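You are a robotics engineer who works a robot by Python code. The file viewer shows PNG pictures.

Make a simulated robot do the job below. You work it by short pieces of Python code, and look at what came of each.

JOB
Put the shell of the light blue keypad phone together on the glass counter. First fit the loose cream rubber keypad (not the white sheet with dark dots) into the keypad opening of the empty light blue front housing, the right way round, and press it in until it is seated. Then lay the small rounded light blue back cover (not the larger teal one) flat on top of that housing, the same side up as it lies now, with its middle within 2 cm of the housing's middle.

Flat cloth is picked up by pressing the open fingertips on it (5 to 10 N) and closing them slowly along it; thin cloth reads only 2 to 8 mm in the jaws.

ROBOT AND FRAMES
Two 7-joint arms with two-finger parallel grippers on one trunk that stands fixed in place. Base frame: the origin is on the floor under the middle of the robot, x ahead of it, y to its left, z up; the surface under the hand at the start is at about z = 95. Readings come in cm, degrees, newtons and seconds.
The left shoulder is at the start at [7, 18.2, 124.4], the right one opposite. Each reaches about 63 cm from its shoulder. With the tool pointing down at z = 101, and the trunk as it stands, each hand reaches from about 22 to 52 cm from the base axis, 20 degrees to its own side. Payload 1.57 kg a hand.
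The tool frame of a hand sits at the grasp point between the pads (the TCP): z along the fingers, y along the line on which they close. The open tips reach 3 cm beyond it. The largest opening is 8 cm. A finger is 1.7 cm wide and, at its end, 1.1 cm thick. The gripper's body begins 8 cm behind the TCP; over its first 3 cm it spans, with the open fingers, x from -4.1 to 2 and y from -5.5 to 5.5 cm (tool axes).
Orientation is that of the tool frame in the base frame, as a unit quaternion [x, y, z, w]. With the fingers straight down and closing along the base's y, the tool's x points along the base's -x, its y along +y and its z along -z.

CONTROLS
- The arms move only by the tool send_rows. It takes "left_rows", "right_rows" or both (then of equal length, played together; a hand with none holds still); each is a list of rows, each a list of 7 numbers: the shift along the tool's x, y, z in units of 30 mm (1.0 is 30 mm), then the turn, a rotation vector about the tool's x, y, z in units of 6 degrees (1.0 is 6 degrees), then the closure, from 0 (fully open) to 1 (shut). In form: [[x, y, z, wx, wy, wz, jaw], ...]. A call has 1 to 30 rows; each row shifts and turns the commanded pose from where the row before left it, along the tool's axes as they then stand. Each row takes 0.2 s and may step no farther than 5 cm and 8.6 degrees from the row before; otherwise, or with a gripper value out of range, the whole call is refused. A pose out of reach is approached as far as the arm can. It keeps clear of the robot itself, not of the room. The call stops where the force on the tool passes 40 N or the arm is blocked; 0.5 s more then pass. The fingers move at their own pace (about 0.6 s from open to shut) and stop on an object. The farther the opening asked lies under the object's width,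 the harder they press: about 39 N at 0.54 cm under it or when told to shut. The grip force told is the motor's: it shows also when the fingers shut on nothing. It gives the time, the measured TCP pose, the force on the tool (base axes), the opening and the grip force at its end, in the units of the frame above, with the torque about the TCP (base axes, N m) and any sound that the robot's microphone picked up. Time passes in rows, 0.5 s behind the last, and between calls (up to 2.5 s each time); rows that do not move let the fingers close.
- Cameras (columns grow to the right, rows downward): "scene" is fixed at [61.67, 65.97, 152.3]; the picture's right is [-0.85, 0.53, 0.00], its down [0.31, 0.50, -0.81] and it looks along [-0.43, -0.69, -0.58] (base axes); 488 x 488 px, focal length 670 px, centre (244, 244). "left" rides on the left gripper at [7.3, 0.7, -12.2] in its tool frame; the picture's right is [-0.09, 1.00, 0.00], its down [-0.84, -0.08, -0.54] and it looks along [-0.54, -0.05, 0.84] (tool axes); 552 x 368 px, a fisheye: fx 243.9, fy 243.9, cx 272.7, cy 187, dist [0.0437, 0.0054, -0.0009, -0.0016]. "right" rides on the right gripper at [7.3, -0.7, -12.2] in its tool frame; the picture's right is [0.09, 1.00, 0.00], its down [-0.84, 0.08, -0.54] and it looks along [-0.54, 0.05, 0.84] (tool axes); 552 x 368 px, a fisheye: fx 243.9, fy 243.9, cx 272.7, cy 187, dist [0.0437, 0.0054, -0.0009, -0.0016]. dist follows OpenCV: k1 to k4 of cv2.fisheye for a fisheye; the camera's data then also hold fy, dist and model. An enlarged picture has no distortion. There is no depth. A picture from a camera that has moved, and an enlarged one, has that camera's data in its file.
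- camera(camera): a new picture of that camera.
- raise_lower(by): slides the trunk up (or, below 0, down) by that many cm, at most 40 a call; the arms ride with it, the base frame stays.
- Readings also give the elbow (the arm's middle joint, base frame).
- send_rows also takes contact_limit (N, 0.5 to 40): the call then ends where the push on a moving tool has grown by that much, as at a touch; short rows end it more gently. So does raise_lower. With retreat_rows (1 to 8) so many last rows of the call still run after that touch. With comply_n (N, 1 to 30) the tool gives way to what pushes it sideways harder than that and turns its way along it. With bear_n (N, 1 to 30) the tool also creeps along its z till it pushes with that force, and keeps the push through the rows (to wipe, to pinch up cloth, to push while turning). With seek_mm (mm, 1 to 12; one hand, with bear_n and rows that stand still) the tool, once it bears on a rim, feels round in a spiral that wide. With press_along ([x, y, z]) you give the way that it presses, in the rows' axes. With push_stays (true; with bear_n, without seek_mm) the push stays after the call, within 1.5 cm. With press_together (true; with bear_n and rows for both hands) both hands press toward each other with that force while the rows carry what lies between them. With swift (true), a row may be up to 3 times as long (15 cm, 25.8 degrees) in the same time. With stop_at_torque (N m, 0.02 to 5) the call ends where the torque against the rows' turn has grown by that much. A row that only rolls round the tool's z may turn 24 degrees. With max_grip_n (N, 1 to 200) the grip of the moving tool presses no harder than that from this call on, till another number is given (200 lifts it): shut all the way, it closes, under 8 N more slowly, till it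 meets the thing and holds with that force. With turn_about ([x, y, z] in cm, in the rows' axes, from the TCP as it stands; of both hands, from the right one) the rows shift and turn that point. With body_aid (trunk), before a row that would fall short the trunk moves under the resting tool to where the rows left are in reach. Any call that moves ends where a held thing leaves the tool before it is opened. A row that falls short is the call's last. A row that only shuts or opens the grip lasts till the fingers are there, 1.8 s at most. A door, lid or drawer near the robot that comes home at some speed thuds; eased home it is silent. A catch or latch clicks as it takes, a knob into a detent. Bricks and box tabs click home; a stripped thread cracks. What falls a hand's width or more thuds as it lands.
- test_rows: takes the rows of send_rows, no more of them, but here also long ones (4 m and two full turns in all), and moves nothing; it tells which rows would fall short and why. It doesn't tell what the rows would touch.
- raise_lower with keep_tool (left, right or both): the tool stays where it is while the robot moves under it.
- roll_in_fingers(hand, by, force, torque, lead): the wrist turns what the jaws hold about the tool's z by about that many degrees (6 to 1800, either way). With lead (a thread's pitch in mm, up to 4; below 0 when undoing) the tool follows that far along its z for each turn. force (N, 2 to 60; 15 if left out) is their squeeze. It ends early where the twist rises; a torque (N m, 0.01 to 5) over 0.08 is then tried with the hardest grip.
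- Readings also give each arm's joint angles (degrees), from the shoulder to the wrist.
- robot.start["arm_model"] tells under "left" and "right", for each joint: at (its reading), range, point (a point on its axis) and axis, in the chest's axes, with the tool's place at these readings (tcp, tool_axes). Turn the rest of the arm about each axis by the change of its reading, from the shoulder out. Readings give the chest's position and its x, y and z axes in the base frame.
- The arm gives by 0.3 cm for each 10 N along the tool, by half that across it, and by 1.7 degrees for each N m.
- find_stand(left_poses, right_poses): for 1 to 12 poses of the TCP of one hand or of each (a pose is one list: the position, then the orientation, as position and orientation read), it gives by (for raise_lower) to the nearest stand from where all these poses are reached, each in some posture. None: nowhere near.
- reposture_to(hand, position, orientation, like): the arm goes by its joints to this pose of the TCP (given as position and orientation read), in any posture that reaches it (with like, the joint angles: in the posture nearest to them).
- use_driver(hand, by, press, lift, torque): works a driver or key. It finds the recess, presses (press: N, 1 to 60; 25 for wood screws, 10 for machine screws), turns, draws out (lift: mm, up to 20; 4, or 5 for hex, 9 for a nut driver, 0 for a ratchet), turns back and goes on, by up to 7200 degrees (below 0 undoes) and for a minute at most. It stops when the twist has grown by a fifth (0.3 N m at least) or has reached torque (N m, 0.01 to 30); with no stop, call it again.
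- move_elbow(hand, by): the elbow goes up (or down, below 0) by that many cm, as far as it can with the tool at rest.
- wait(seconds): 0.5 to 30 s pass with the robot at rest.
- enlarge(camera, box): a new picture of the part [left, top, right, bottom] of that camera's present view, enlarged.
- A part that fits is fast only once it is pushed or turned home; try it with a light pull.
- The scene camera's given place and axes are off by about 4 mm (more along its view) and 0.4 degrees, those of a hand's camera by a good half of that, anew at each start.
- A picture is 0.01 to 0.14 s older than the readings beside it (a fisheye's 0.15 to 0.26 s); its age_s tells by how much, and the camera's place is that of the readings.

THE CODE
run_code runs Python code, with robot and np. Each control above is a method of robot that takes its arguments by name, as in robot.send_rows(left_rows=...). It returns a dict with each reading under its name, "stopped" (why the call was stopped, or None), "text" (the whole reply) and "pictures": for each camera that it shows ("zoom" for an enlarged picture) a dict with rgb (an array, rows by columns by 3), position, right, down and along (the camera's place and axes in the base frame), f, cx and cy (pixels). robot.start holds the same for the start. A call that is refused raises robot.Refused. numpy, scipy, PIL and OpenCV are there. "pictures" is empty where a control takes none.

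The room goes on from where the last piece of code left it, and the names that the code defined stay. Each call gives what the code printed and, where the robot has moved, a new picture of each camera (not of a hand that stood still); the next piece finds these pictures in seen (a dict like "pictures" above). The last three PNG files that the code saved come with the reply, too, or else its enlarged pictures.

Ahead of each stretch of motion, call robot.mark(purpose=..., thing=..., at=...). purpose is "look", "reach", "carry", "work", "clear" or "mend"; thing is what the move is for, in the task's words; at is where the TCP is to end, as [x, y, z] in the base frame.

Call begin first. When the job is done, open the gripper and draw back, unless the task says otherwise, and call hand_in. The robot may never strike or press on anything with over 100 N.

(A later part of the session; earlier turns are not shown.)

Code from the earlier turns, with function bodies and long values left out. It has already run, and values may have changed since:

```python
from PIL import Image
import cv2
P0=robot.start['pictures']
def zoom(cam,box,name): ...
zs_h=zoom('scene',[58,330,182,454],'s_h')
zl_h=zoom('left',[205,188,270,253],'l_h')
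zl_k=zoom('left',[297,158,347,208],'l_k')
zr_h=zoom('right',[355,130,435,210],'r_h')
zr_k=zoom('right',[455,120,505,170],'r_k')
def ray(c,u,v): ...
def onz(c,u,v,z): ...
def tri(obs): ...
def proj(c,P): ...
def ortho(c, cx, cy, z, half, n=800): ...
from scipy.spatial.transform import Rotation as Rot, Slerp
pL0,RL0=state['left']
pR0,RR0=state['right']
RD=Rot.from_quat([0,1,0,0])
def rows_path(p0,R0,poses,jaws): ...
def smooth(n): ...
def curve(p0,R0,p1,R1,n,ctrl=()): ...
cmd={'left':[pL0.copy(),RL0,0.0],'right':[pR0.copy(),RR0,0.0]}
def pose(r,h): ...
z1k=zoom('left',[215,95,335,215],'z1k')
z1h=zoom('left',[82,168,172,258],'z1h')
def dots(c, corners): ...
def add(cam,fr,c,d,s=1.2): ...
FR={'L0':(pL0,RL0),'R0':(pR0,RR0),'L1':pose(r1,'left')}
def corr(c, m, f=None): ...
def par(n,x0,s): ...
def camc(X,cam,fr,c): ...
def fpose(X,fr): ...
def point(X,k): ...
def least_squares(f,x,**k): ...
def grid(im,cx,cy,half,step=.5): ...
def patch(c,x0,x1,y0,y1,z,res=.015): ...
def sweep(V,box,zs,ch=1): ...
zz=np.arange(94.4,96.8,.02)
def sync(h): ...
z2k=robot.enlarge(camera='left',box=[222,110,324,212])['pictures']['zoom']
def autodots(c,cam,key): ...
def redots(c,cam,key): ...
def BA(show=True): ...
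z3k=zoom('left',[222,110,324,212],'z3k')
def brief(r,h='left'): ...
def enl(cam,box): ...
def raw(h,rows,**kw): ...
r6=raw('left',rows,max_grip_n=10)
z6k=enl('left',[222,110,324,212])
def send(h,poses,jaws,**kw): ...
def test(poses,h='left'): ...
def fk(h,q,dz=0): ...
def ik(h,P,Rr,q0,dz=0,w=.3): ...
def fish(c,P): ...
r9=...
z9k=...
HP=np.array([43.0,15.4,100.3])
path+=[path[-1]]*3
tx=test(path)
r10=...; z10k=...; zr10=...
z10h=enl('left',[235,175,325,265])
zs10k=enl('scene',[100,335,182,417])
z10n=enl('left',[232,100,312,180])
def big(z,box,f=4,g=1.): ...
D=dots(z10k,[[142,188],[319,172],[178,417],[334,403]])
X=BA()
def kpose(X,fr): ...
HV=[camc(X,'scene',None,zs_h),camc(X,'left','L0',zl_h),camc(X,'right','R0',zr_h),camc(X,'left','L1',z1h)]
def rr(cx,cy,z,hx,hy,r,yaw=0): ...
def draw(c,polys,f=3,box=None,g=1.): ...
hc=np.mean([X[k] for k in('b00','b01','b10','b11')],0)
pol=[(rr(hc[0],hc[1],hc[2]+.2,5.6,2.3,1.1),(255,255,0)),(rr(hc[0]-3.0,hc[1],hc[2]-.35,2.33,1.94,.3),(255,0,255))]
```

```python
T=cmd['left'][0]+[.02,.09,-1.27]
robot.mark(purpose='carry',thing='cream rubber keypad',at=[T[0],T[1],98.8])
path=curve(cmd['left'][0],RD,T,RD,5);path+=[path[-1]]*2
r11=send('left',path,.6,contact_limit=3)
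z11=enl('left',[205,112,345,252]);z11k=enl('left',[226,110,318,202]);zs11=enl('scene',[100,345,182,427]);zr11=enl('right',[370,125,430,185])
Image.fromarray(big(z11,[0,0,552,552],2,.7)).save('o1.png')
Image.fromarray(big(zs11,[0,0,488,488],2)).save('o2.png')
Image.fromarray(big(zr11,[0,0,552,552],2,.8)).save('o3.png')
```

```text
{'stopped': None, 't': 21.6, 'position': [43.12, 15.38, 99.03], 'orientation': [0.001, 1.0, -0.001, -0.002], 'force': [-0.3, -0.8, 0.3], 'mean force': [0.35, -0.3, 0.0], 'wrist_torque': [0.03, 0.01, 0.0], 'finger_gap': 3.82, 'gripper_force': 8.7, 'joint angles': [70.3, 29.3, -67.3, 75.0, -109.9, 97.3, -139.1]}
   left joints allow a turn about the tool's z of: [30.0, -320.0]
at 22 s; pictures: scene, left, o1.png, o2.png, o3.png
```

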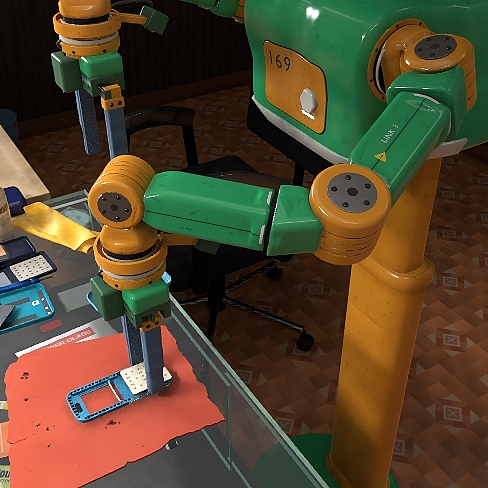

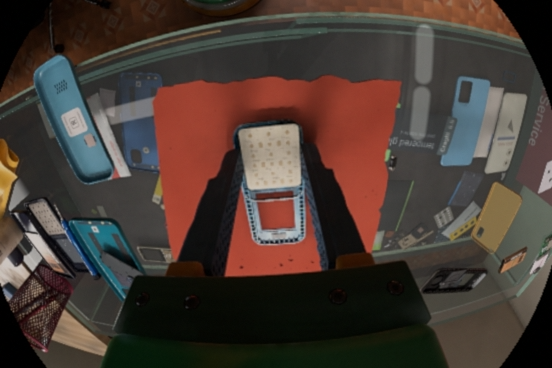

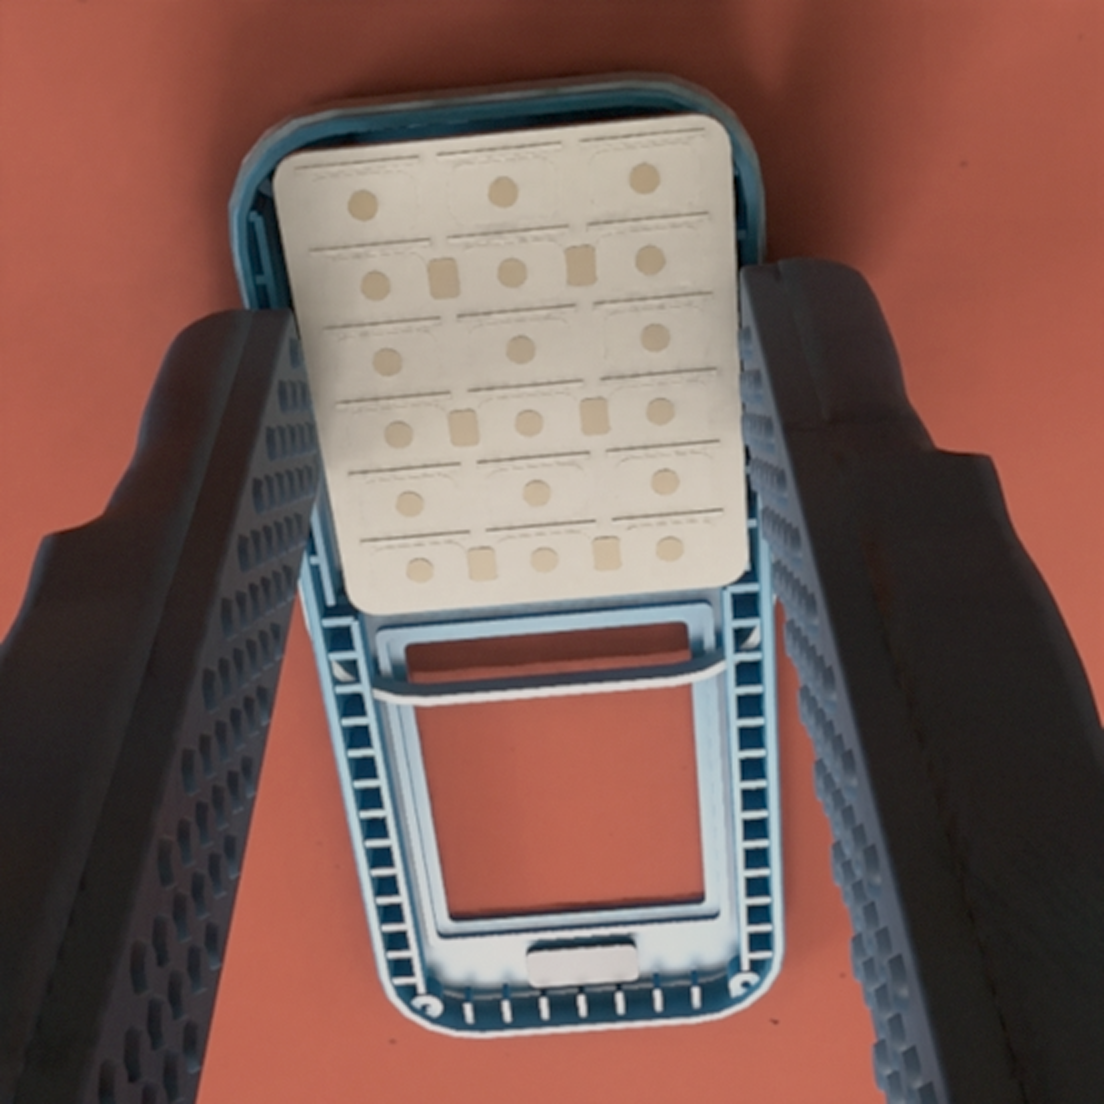

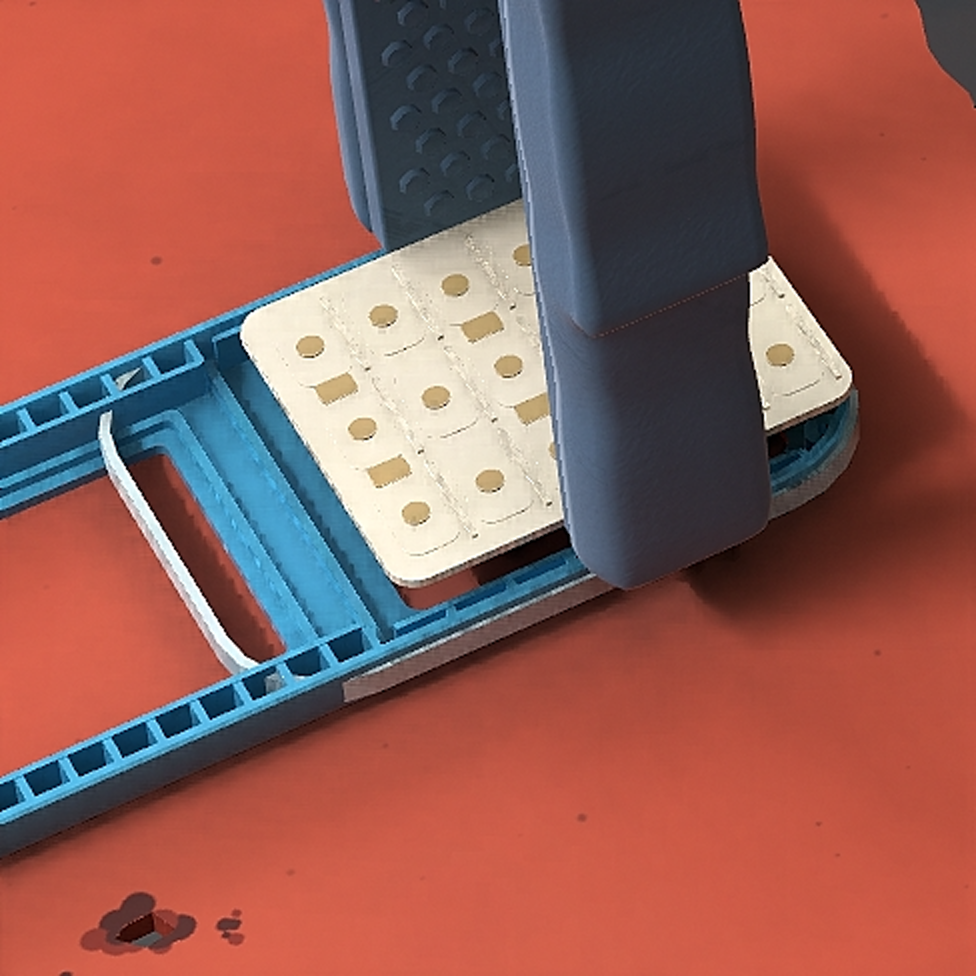

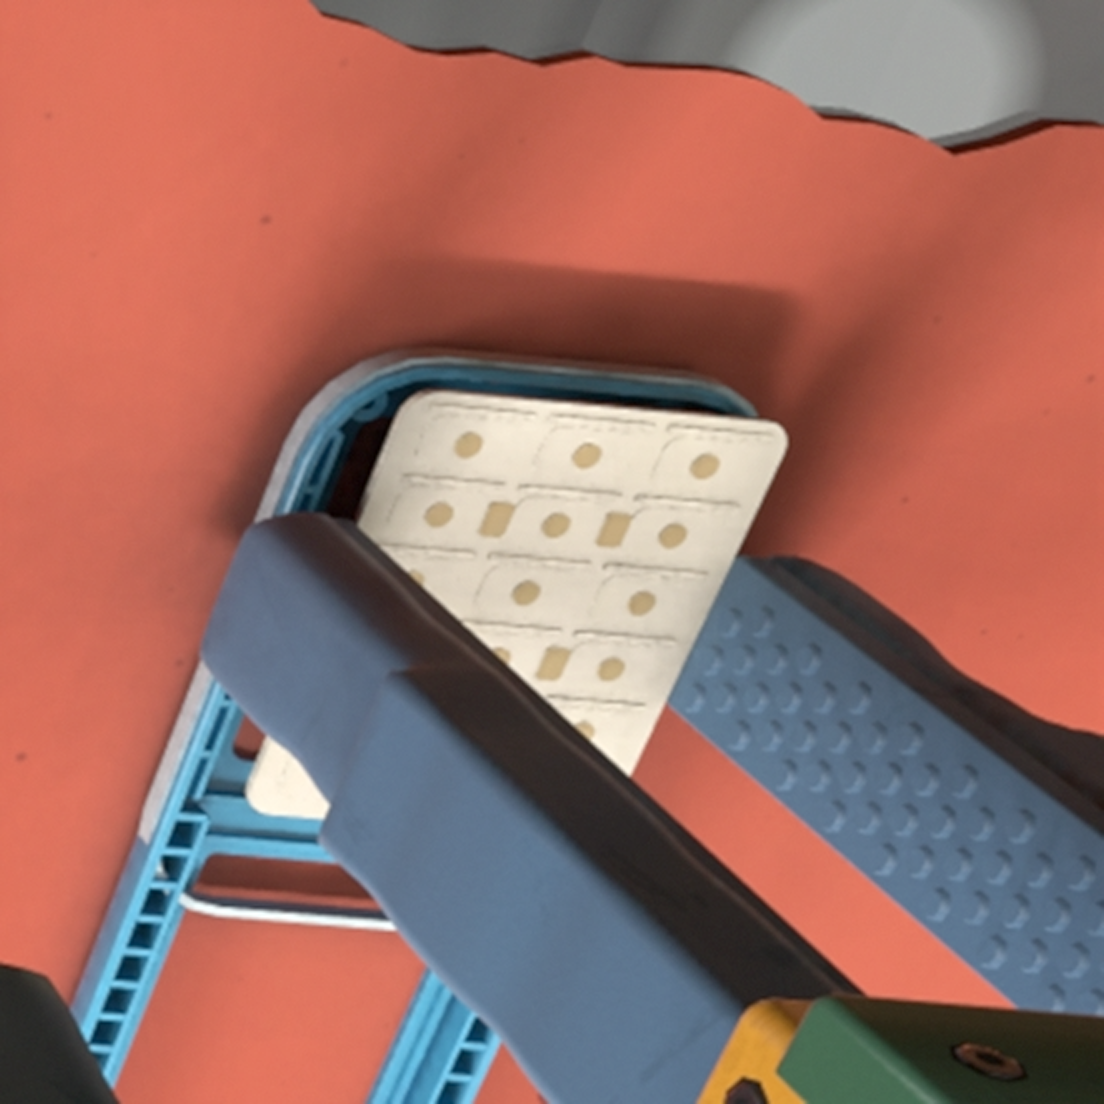

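```python
FR['L11']=pose(r11,'left')
D=dots(z11,[[181.5,102.5],[322,89],[210,285],[335,274]])
add('left','L11',z11,{('h','L11')+k:v for k,v in D.items()},.6)
add('left','L11',z11,{'b10':(427/2,1007/2),'b11':(746/2,985/2)},.8)
add('scene',None,zs11,{('h','L11')+k:(u/2,v/2) for k,(u,v) in {(5,0):(310,347),(4,0):(383,316),(3,0):(455.5,285.5),(5,1):(362,429),(4,1):(436,397.5),(3,1):(508.5,366.5),(5,2):(415.5,513.5),(4,2):(490,481),(0,2):(780,355)}.items()},.6)
add('right','R10',zr11,{('h','L11')+k:(u/2,v/2) for k,(u,v) in {(0,0):(468.5,444.5),(0,1):(586.5,455.5),(0,2):(705,466),(1,0):(439,514.5),(1,1):(555.5,525),(1,2):(673,535.5),(2,1):(525.5,592.5),(2,2):(642,603),(3,2):(611,669)}.items()},.8)
X=BA(False);hc=np.mean([X[k] for k in('b00','b01','b10','b11')],0)
kp,ka=kpose(X,'L11');print(kp,ka,hc,kp-hc,X['hold'])
```

```text
rms 1.9453142352898654
left L1 ('f', 'L1', -1, 1, 5.12) [5.181 1.04 ]
left L10 ('h', 'L10', 0, 0) [ 3.419 -1.108]
left L10 ('h', 'L10', 0, 1) [ 3.368 -1.124]
left L10 ('h', 'L10', 0, 2) [ 3.276 -1.097]
left L10 ('h', 'L10', 1, 0) [ 3.304 -1.017]
left L10 ('h', 'L10', 1, 1) [ 3.271 -1.014]
left L10 ('h', 'L10', 1, 2) [ 3.195 -1.041]
left L10 ('h', 'L10', 2, 0) [ 3.343 -1.058]
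left L10 ('h', 'L10', 2, 1) [ 3.323 -0.994]
left L10 ('h', 'L10', 2, 2) [ 3.201 -1.133]
left L10 ('h', 'L10', 3, 0) [ 3.36  -0.875]
left L10 ('h', 'L10', 3, 1) [ 3.192 -1.009]
left L10 ('h', 'L10', 3, 2) [ 3.174 -1.111]
left L10 ('h', 'L10', 4, 0) [ 3.245 -1.067]
left L10 ('h', 'L10', 4, 1) [ 3.105 -1.071]
left L10 ('h', 'L10', 4, 2) [ 3.081 -1.159]
left L10 ('h', 'L10', 5, 0) [ 3.26  -1.218]
left L10 ('h', 'L10', 5, 1) [ 3.084 -1.115]
left L10 ('h', 'L10', 5, 2) [ 3.005 -1.064]
left L11 ('h', 'L11', 0, 0) [-4.193  1.307]
left L11 ('h', 'L11', 0, 1) [-4.314  1.304]
left L11 ('h', 'L11', 0, 2) [-4.467  1.387]
left L11 ('h', 'L11', 1, 0) [-4.066  1.303]
left L11 ('h', 'L11', 1, 1) [-4.143  1.398]
left L11 ('h', 'L11', 1, 2) [-4.405  1.349]
left L11 ('h', 'L11', 2, 0) [-3.973  1.153]
left L11 ('h', 'L11', 2, 1) [-3.978  1.426]
left L11 ('h', 'L11', 2, 2) [-4.143  1.307]
left L11 ('h', 'L11', 3, 0) [-3.791  1.287]
left L11 ('h', 'L11', 3, 1) [-3.955  1.315]
left L11 ('h', 'L11', 3, 2) [-4.075  1.261]
left L11 ('h', 'L11', 4, 0) [-3.734  1.207]
left L11 ('h', 'L11', 4, 1) [-3.898  1.202]
left L11 ('h', 'L11', 4, 2) [-3.987  1.173]
left L11 ('h', 'L11', 5, 0) [-3.634  1.127]
left L11 ('h', 'L11', 5, 1) [-3.772  1.138]
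left L11 ('h', 'L11', 5, 2) [-3.917  1.219]
[43.183 15.423 96.096] [-0.112  0.423 -0.287] [46.304 15.298 95.549] [-3.121  0.125  0.547] [-0.047  0.027  2.954  0.018  0.198 -0.193]
at 22 s; pictures: none, as the robot has not moved
```

```python
def nrm(c,uv): return np.array([(uv[0]-c['cx'])/c['f'],(uv[1]-c['cy'])/c['f']])*1000
for z,r_,c4 in[(z6k,r6,[[156,148],[351,130],[196,401],[369,387]]),(z9k,r9,[[156,148],[351,130],[196,401],[369,387]]),(z10k,r10,[[142,188],[319,172],[178,417],[334,403]]),(z11,r11,[[181.5,102.5],[322,89],[210,285],[335,274]])]:
    D=dots(z,c4);p,R=pose(r_,'left');print(nrm(z,D[0,0]),nrm(z,D[5,2]),R.inv().apply(z['position']-p),R.inv().apply(z['along']),z['position'])
for z in(z10k,z10h,z10n,z11,z11k,zr10,zr11):print(z['position'],z['along'])
```

```text
[ -92.95  -212.585] [ 74.756 -24.553] [  7.274   0.6   -12.075] [-0.542 -0.05   0.839] [ 31.58  32.59 110.19]
[ -93.062 -212.196] [ 74.904 -23.979] [  7.342   0.741 -12.267] [-0.539 -0.051  0.841] [ 30.74  30.41 120.54]
[ -93.189 -212.449] [ 74.888 -24.508] [  7.31    0.631 -12.172] [-0.541 -0.05   0.84 ] [ 35.75  15.99 112.48]
[ -93.096 -212.308] [ 75.096 -24.214] [  7.29    0.761 -12.173] [-0.538 -0.051  0.841] [ 35.88  16.18 111.23]
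[ 35.75  15.99 112.48] [ 0.537 -0.053 -0.842]
[ 35.75  15.99 112.48] [ 0.537 -0.053 -0.842]
[ 35.75  15.99 112.48] [ 0.537 -0.053 -0.842]
[ 35.88  16.18 111.23] [ 0.535 -0.054 -0.843]
[ 35.88  16.18 111.23] [ 0.535 -0.054 -0.843]
[ 30.53  -4.74 126.94] [ 0.537  0.05  -0.842]
[ 30.53  -4.74 126.94] [ 0.537  0.05  -0.842]
at 22 s; pictures: none, as the robot has not moved
```

```python
def axes(c):
    A=np.array([c['right'],c['down'],c['along']],float).T;U,_,V=np.linalg.svd(A);return U@V
MA={'left':RL0.as_matrix().T@axes(P0['left']),'right':RR0.as_matrix().T@axes(P0['right'])}
MP={'left':np.array([7.3,.68,-12.19]),'right':np.array([7.3,-.68,-12.19])}
def tool_of(c,h):
    R=axes(c)@MA[h].T;return np.array(c['position'])-R@MP[h],Rot.from_matrix(R)
for fr,c,h in[('L0',zl_k,'left'),('L1',z1k,'left'),('L2',z2k,'left'),('L3',z3k,'left'),('L10',z10k,'left'),('L11',z11,'left'),('R0',zr_k,'right'),('R10',zr10,'right')]: FR[fr]=tool_of(c,h)
X=BA(False);hc=np.mean([X[k] for k in('b00','b01','b10','b11')],0)
kp,ka=kpose(X,'L11');print(kp,ka,hc,kp-hc,X['hold'],X['fing'],X['left'])
for k in('b00','b01','b10','b11'):print(X[k])
print(kpose(X,'L10')[0]-hc)
cs=camc(X,'scene',None,zs11);cl=camc(X,'left','L11',z11)
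HV=[camc(X,'scene',None,zs_h),camc(X,'left','L0',zl_h),camc(X,'right','R0',zr_h),camc(X,'left','L1',z1h)]
pol=[(rr(kp[0],kp[1],hc[2]+.08,2.33,1.94,.3,ka[2]),(255,255,0)),(rr(kp[0],kp[1],hc[2]-.35,2.33,1.94,.3,ka[2]),(255,0,255))]
Image.fromarray(np.vstack([np.hstack([draw(HV[0],pol,3,[200,60,460,320]),draw(HV[1],pol,3,[140,60,400,320])]),np.hstack([draw(HV[2],pol,3,[135,80,395,340]),draw(HV[3],pol,3,[110,60,370,320])])])).save('o1.png')
Image.fromarray(draw(cl,pol[:1],4,[100,20,410,340],.6)).save('o2.png')
```

```text
rms 0.3927104149005608
[43.143 15.532 96.183] [-0.122  0.686  0.015] [46.234 15.425 95.636] [-3.09   0.107  0.547] [-0.094  0.012  2.85   0.051  0.286 -0.132] [ 0.836  0.074  2.953 -0.003 -0.   ] [ 0.103 -0.119  0.142 -0.09   0.035  0.122]
[41.141 13.555 95.619]
[41.139 17.283 95.621]
[51.343 13.557 95.632]
[51.312 17.304 95.672]
[-3.009 -0.109  1.738]
at 22 s; pictures: o1.png, o2.png
```

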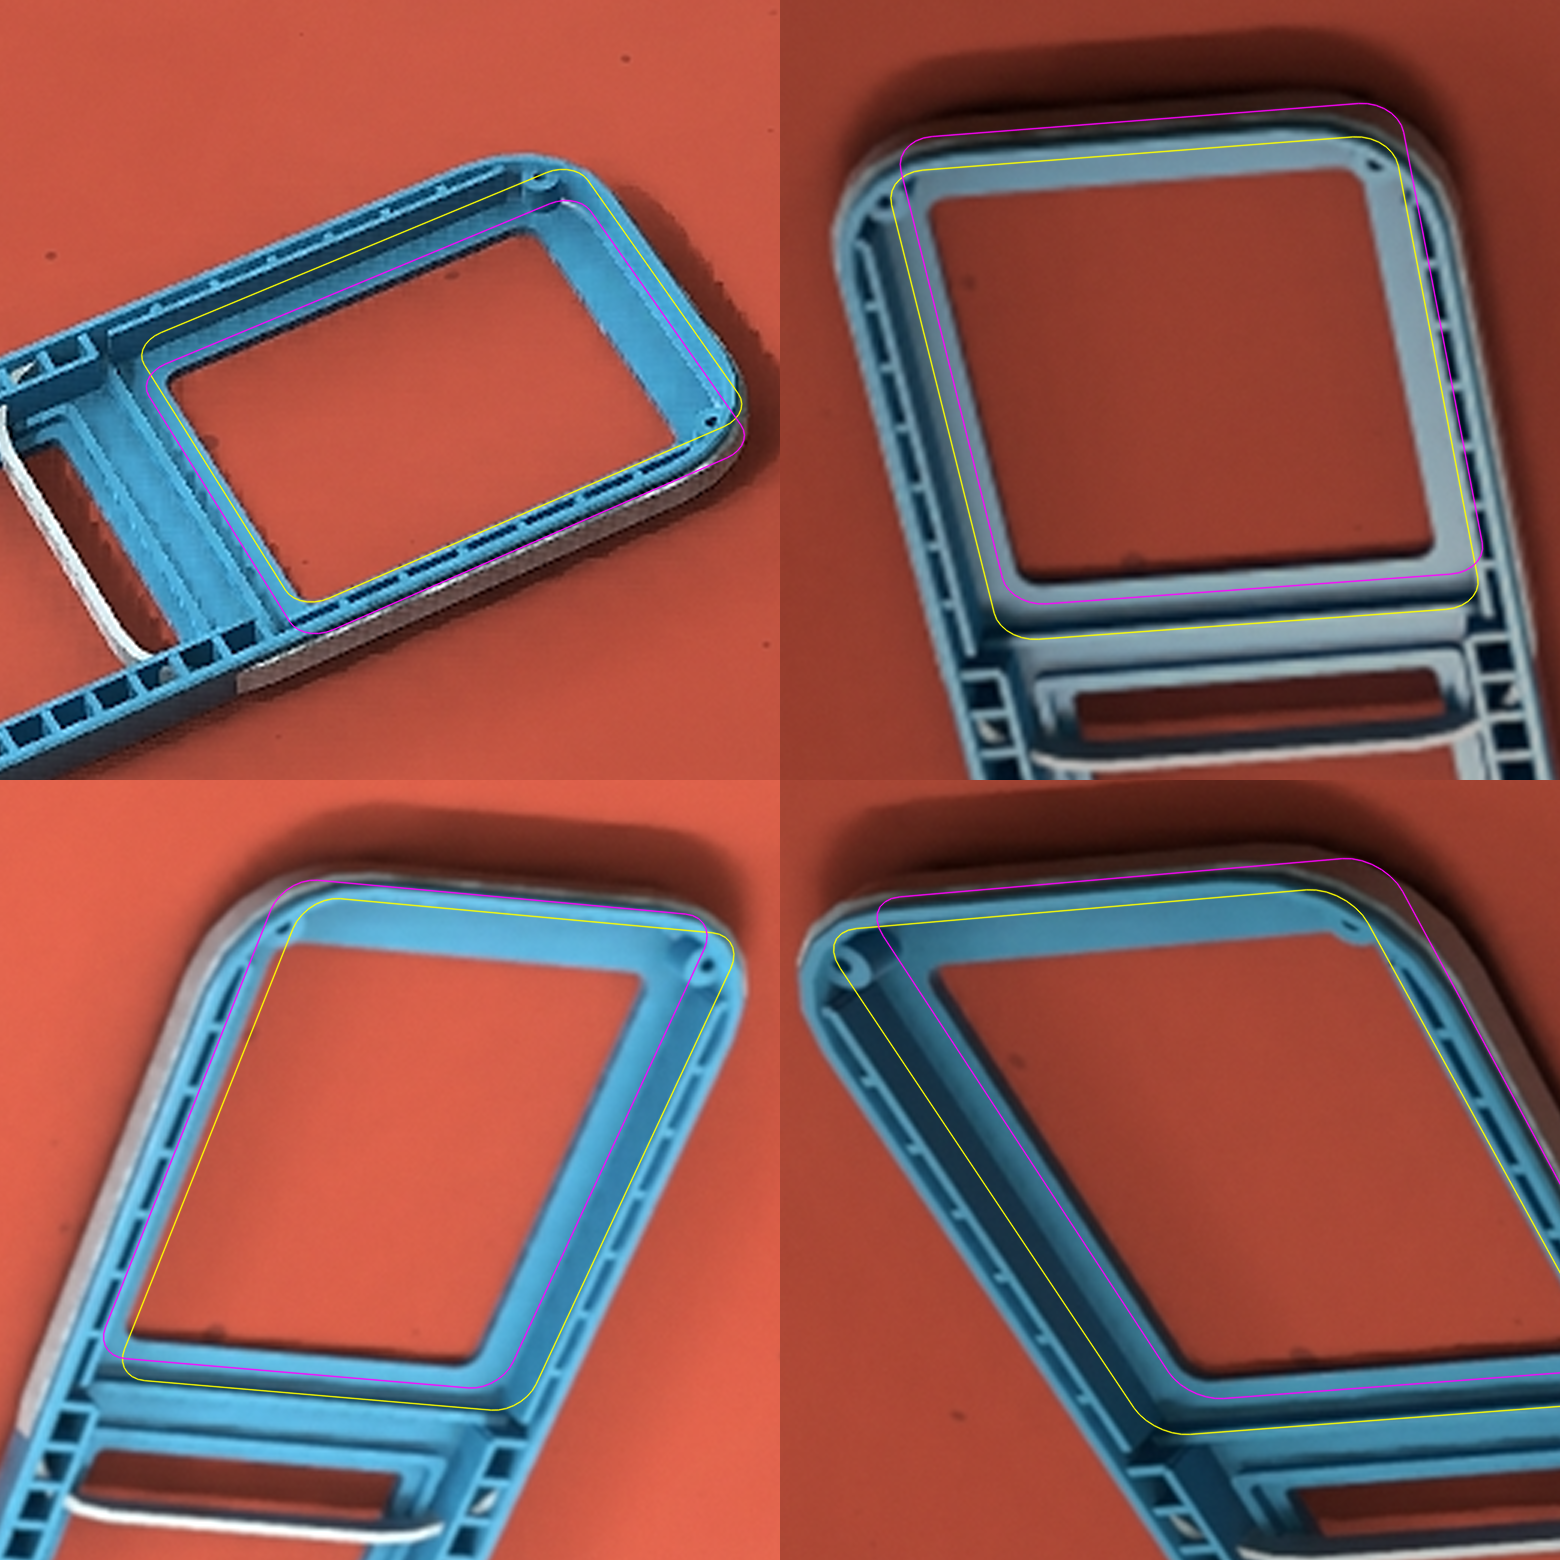

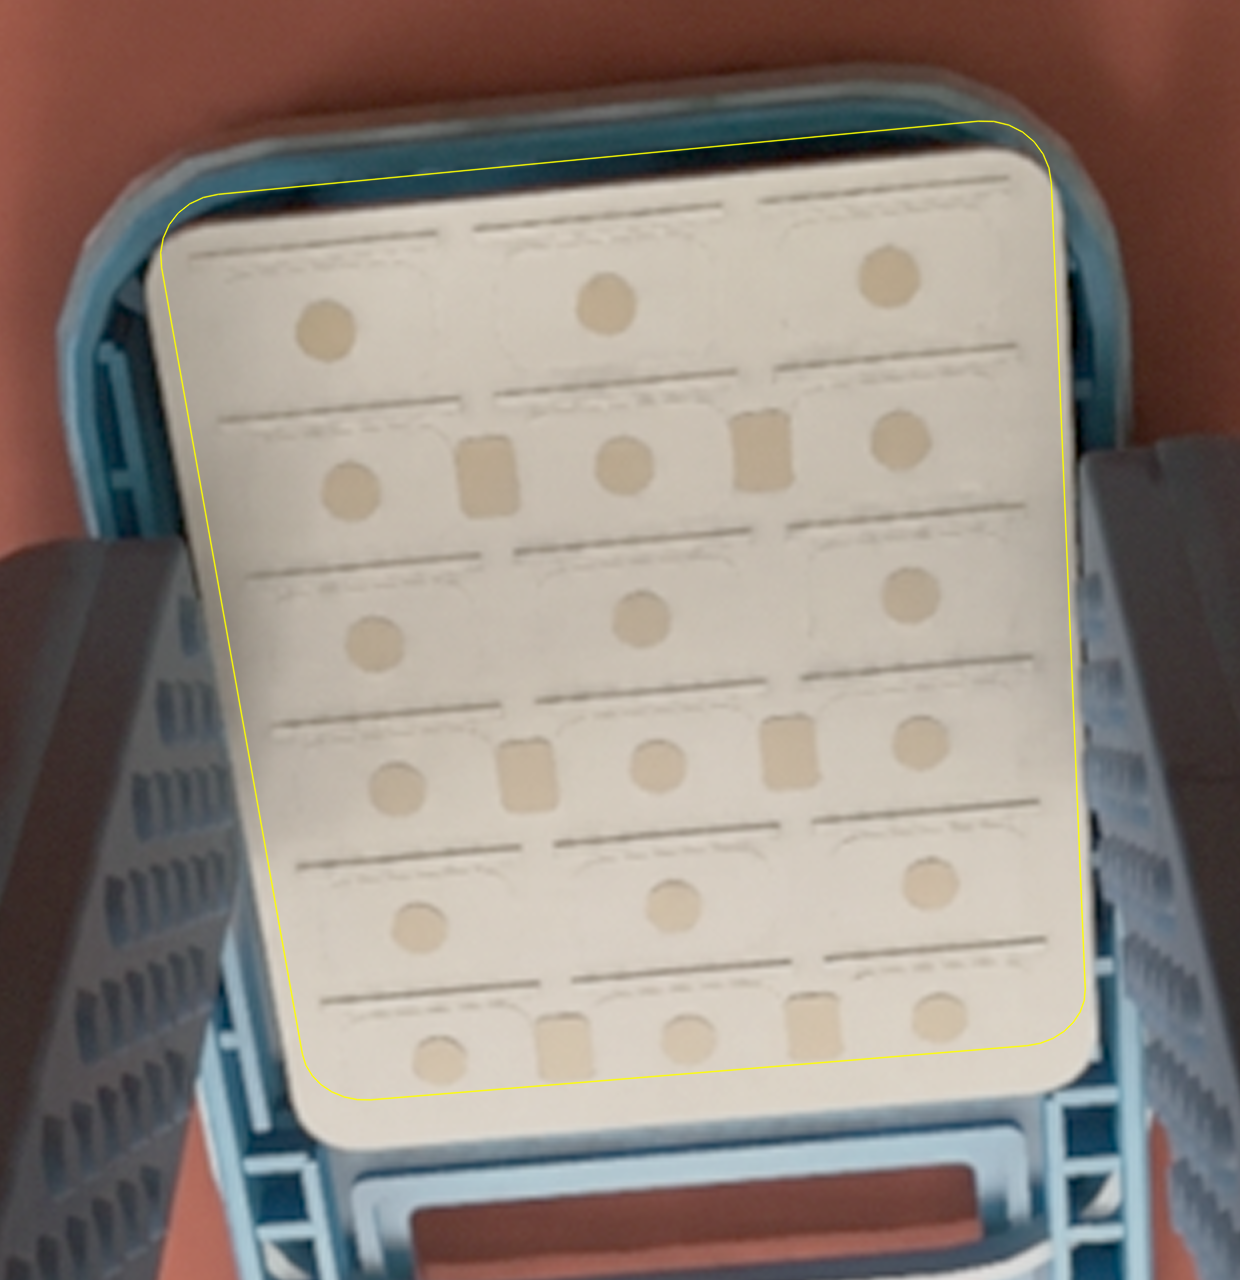

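```python
p0=cmd['left'][0].copy()
dz=np.cumsum([.04]*14)
poses=[(p0+np.array([.11,-.09,0])*min(1,(i+1)/3)-[0,0,d],RD) for i,d in enumerate(dz)]
r12=send('left',poses,.6,contact_limit=2.0)
def blob(c,u,v,r):
    im=c['rgb'].astype(float); f=(im[...,0]-im[...,2])/(im[...,0]+1);Y,Xx=np.mgrid[:im.shape[0],:im.shape[1]]+.5
    for it in range(6):
        m=np.hypot(Xx-u,Y-v)<r; lo=np.percentile(f[m],30); hi=np.percentile(f[m],94)
        w=np.clip((f-lo)/(hi-lo)*2-.5,0,1)*m; u=(w*Xx).sum()/w.sum(); v=(w*Y).sum()/w.sum()
    return u,v
z12=enl('left',[205,112,345,252]);zs12=enl('scene',[100,345,182,427]);zr12=enl('right',[370,125,430,185])
Image.fromarray(big(z12,[0,0,552,552],2,.7)).save('o1.png')
Image.fromarray(big(zs12,[0,0,488,488],2)).save('o2.png')
Image.fromarray(big(zr12,[0,0,552,552],2,.8)).save('o3.png')
print(zr12['position'],z12['position'])
```

```text
{'stopped': "stopped in row 7 (left hand): the force on the tool changed by as much as was asked; the commanded pose now lies on the row's line, as far along as the tool got", 't': 23.5, 'position': [43.14, 15.42, 98.76], 'orientation': [0.001, 1.0, -0.001, -0.002], 'force': [-0.8, 0.2, 1.4], 'wrist_torque': [0.04, -0.04, -0.01], 'finger_gap': 3.82, 'gripper_force': 8.7, 'joint angles': [70.0, 28.9, -67.5, 74.4, -110.2, 96.8, -139.4]}
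   left joints allow a turn about the tool's z of: [30.0, -320.0]
[ 30.52  -4.74 126.94] [ 35.92  16.18 111.  ]
at 24 s; pictures: scene, left, o1.png, o2.png, o3.png
```

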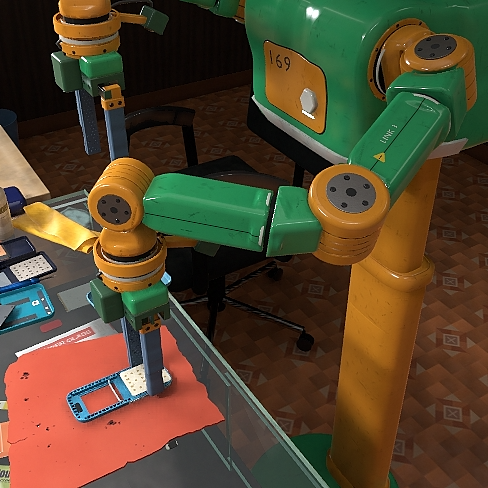

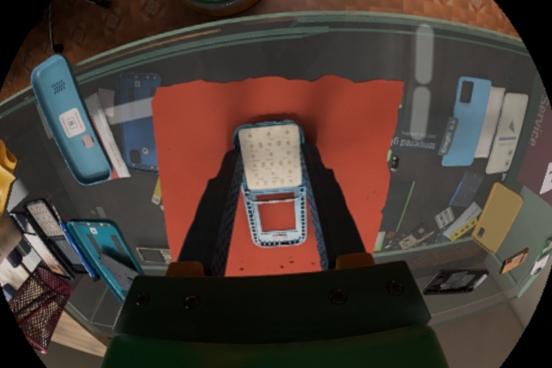

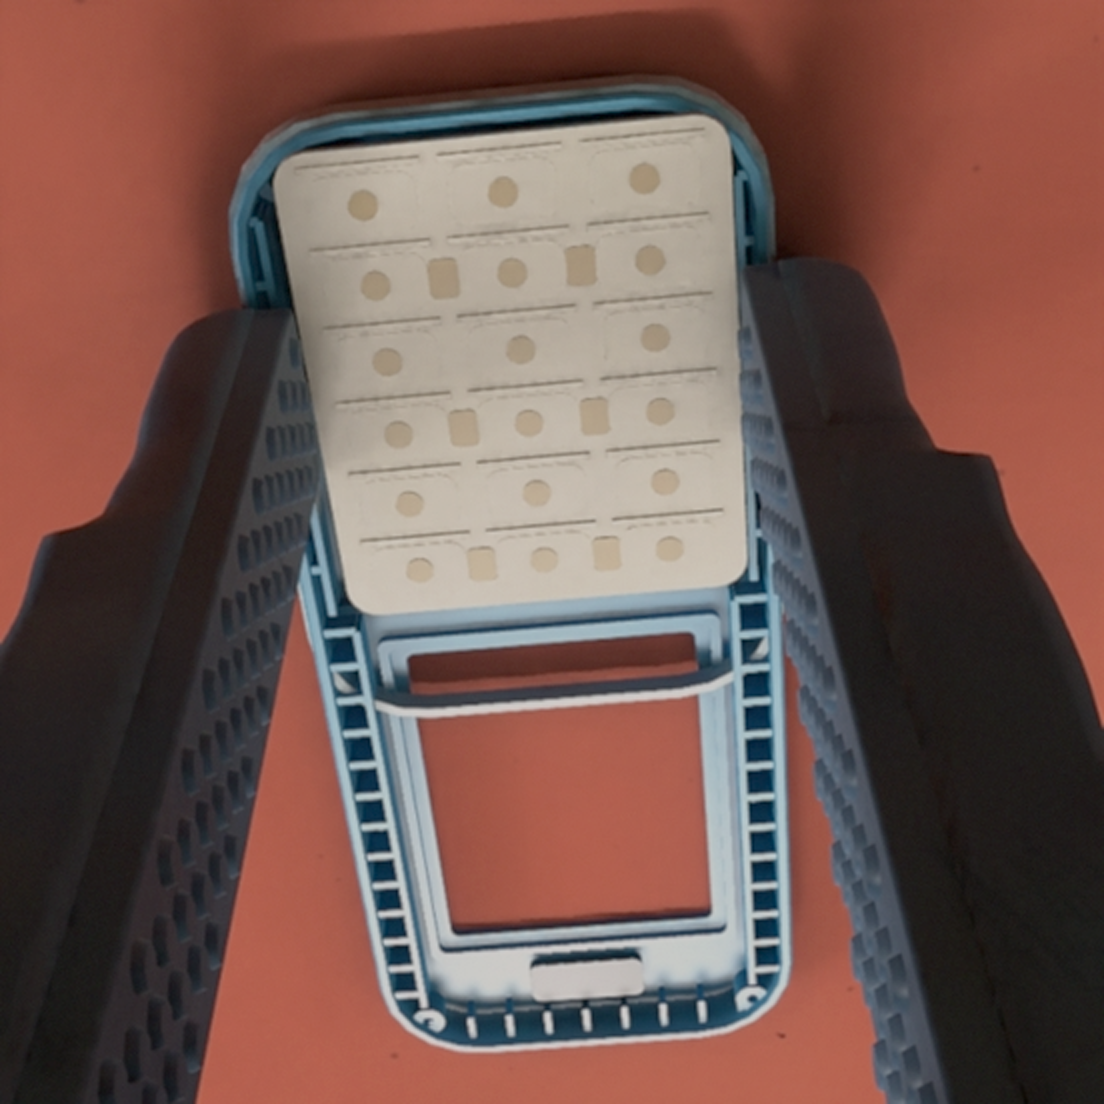

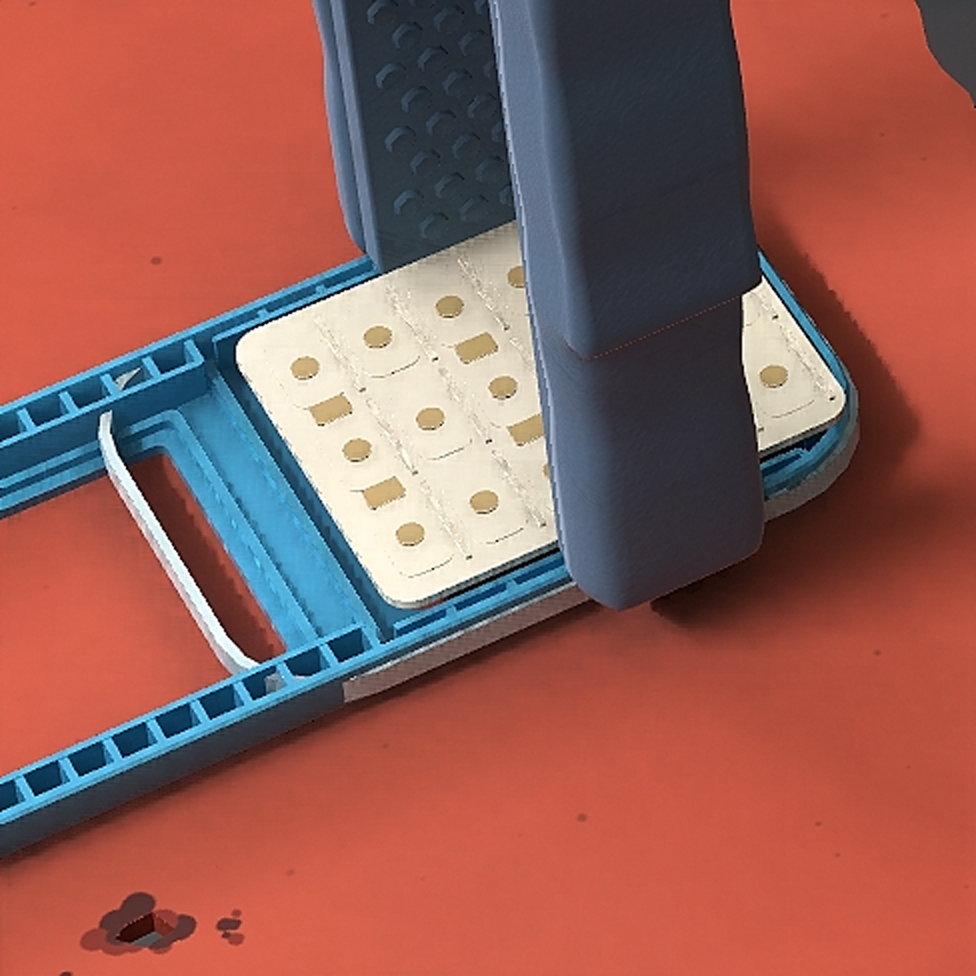

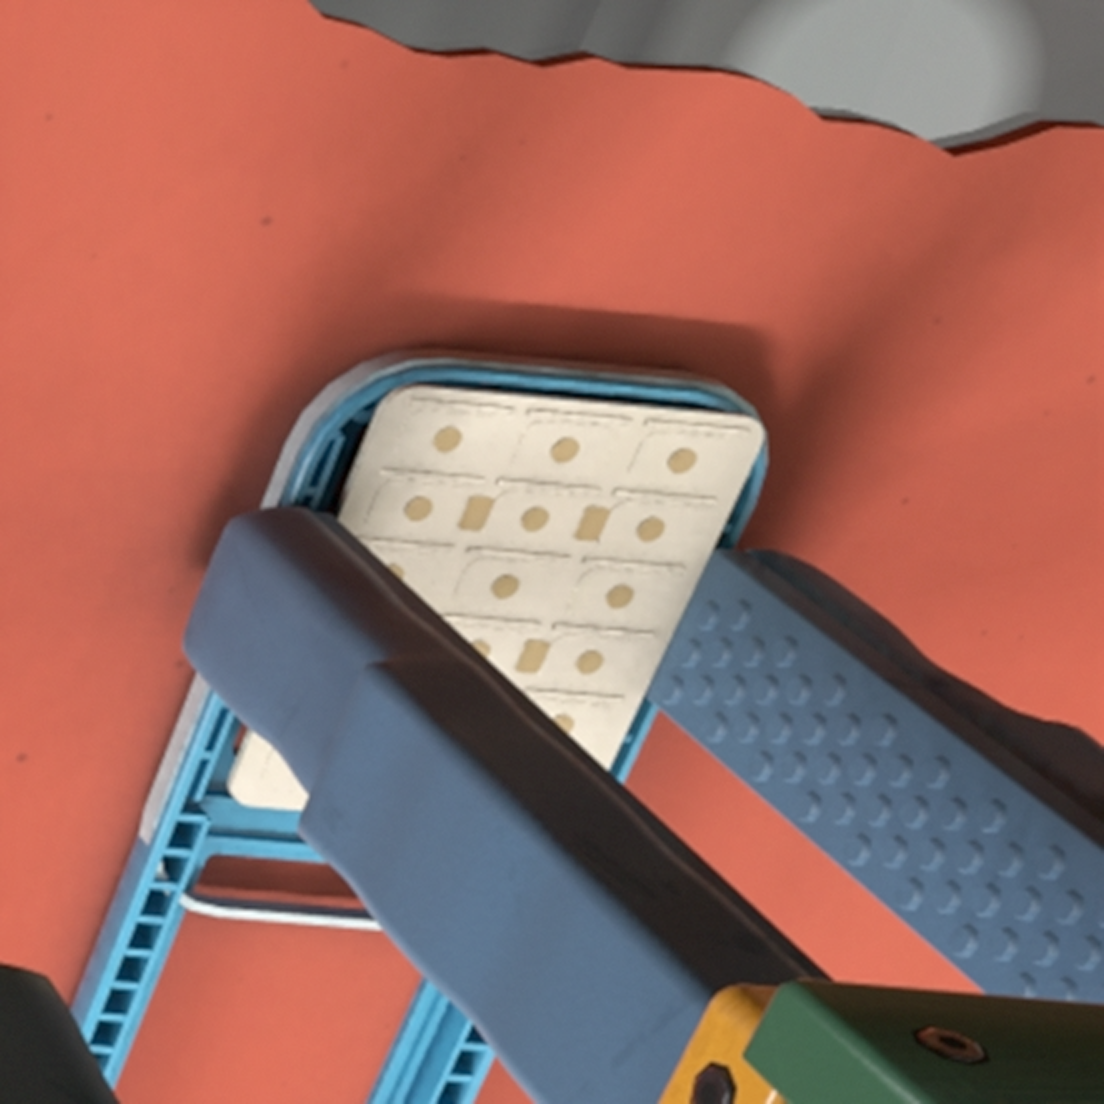

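```python
FR['L12']=tool_of(z12,'left')
add('left','L12',z12,{('h','L12')+k:v for k,v in dots(z12,[[181.5,102.5],[322,89],[210,285],[335,274]]).items()},.6)
add('left','L12',z12,{'b10':(430/2,1021/2),'b11':(751/2,999/2)},.8)
add('scene',None,zs12,{('h','L12')+k:(u/2,v/2) for k,(u,v) in {(5,0):(304.5,368),(4,0):(377.5,337),(3,0):(450,306.5),(5,1):(356.5,450),(4,1):(430,418.5),(3,1):(503,387.5),(5,2):(409.5,534),(4,2):(484,501.5),(0,2):(774,376)}.items()},.6)
add('right','R10',zr12,{('h','L12')+k:((u-.7)/2,(v-1.3)/2) for k,(u,v) in {(0,0):(447.5,439),(0,1):(565,450),(0,2):(682,460.5),(1,0):(418,508.5),(1,1):(535,518.5),(1,2):(651,529),(2,1):(505,586.5),(2,2):(620,596),(3,2):(590,662)}.items()},.8)
X=BA(False);hc=np.mean([X[k] for k in('b00','b01','b10','b11')],0)
kp,ka=kpose(X,'L12');print(kp,ka,hc,kp-hc)
```

```text
rms 0.40814984082528116
[43.212 15.496 95.889] [-0.021  0.528  0.086] [46.244 15.441 95.642] [-3.033  0.055  0.247]
at 24 s; pictures: none, as the robot has not moved
```

```python
robot.mark(purpose='carry',thing='cream rubber keypad',at=[43.14,15.42,98.76])
r13=raw('left',[[0,0,0,0,0,0,.44]]*2)
z13=enl('left',[205,112,345,252]);zs13=enl('scene',[100,345,182,427]);zr13=enl('right',[370,125,430,185])
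Image.fromarray(big(z13,[0,0,552,552],2,.7)).save('o1.png')
Image.fromarray(big(zs13,[0,0,488,488],2)).save('o2.png')
Image.fromarray(big(zr13,[0,0,552,552],2,.8)).save('o3.png')
```

```text
{'stopped': None, 't': 24.1, 'position': [43.04, 15.32, 98.67], 'orientation': [0.001, 1.0, -0.001, -0.002], 'force': [0.3, 0.1, 1.0], 'mean force': [0.06, -0.05, 1.44], 'wrist_torque': [0.05, 0.0, 0.01], 'finger_gap': 4.46, 'gripper_force': 0.1, 'joint angles': [70.0, 28.9, -67.6, 74.5, -110.2, 96.8, -139.2]}
   left joints allow a turn about the tool's z of: [30.0, -320.0]
at 24 s; pictures: scene, left, o1.png, o2.png, o3.png
```

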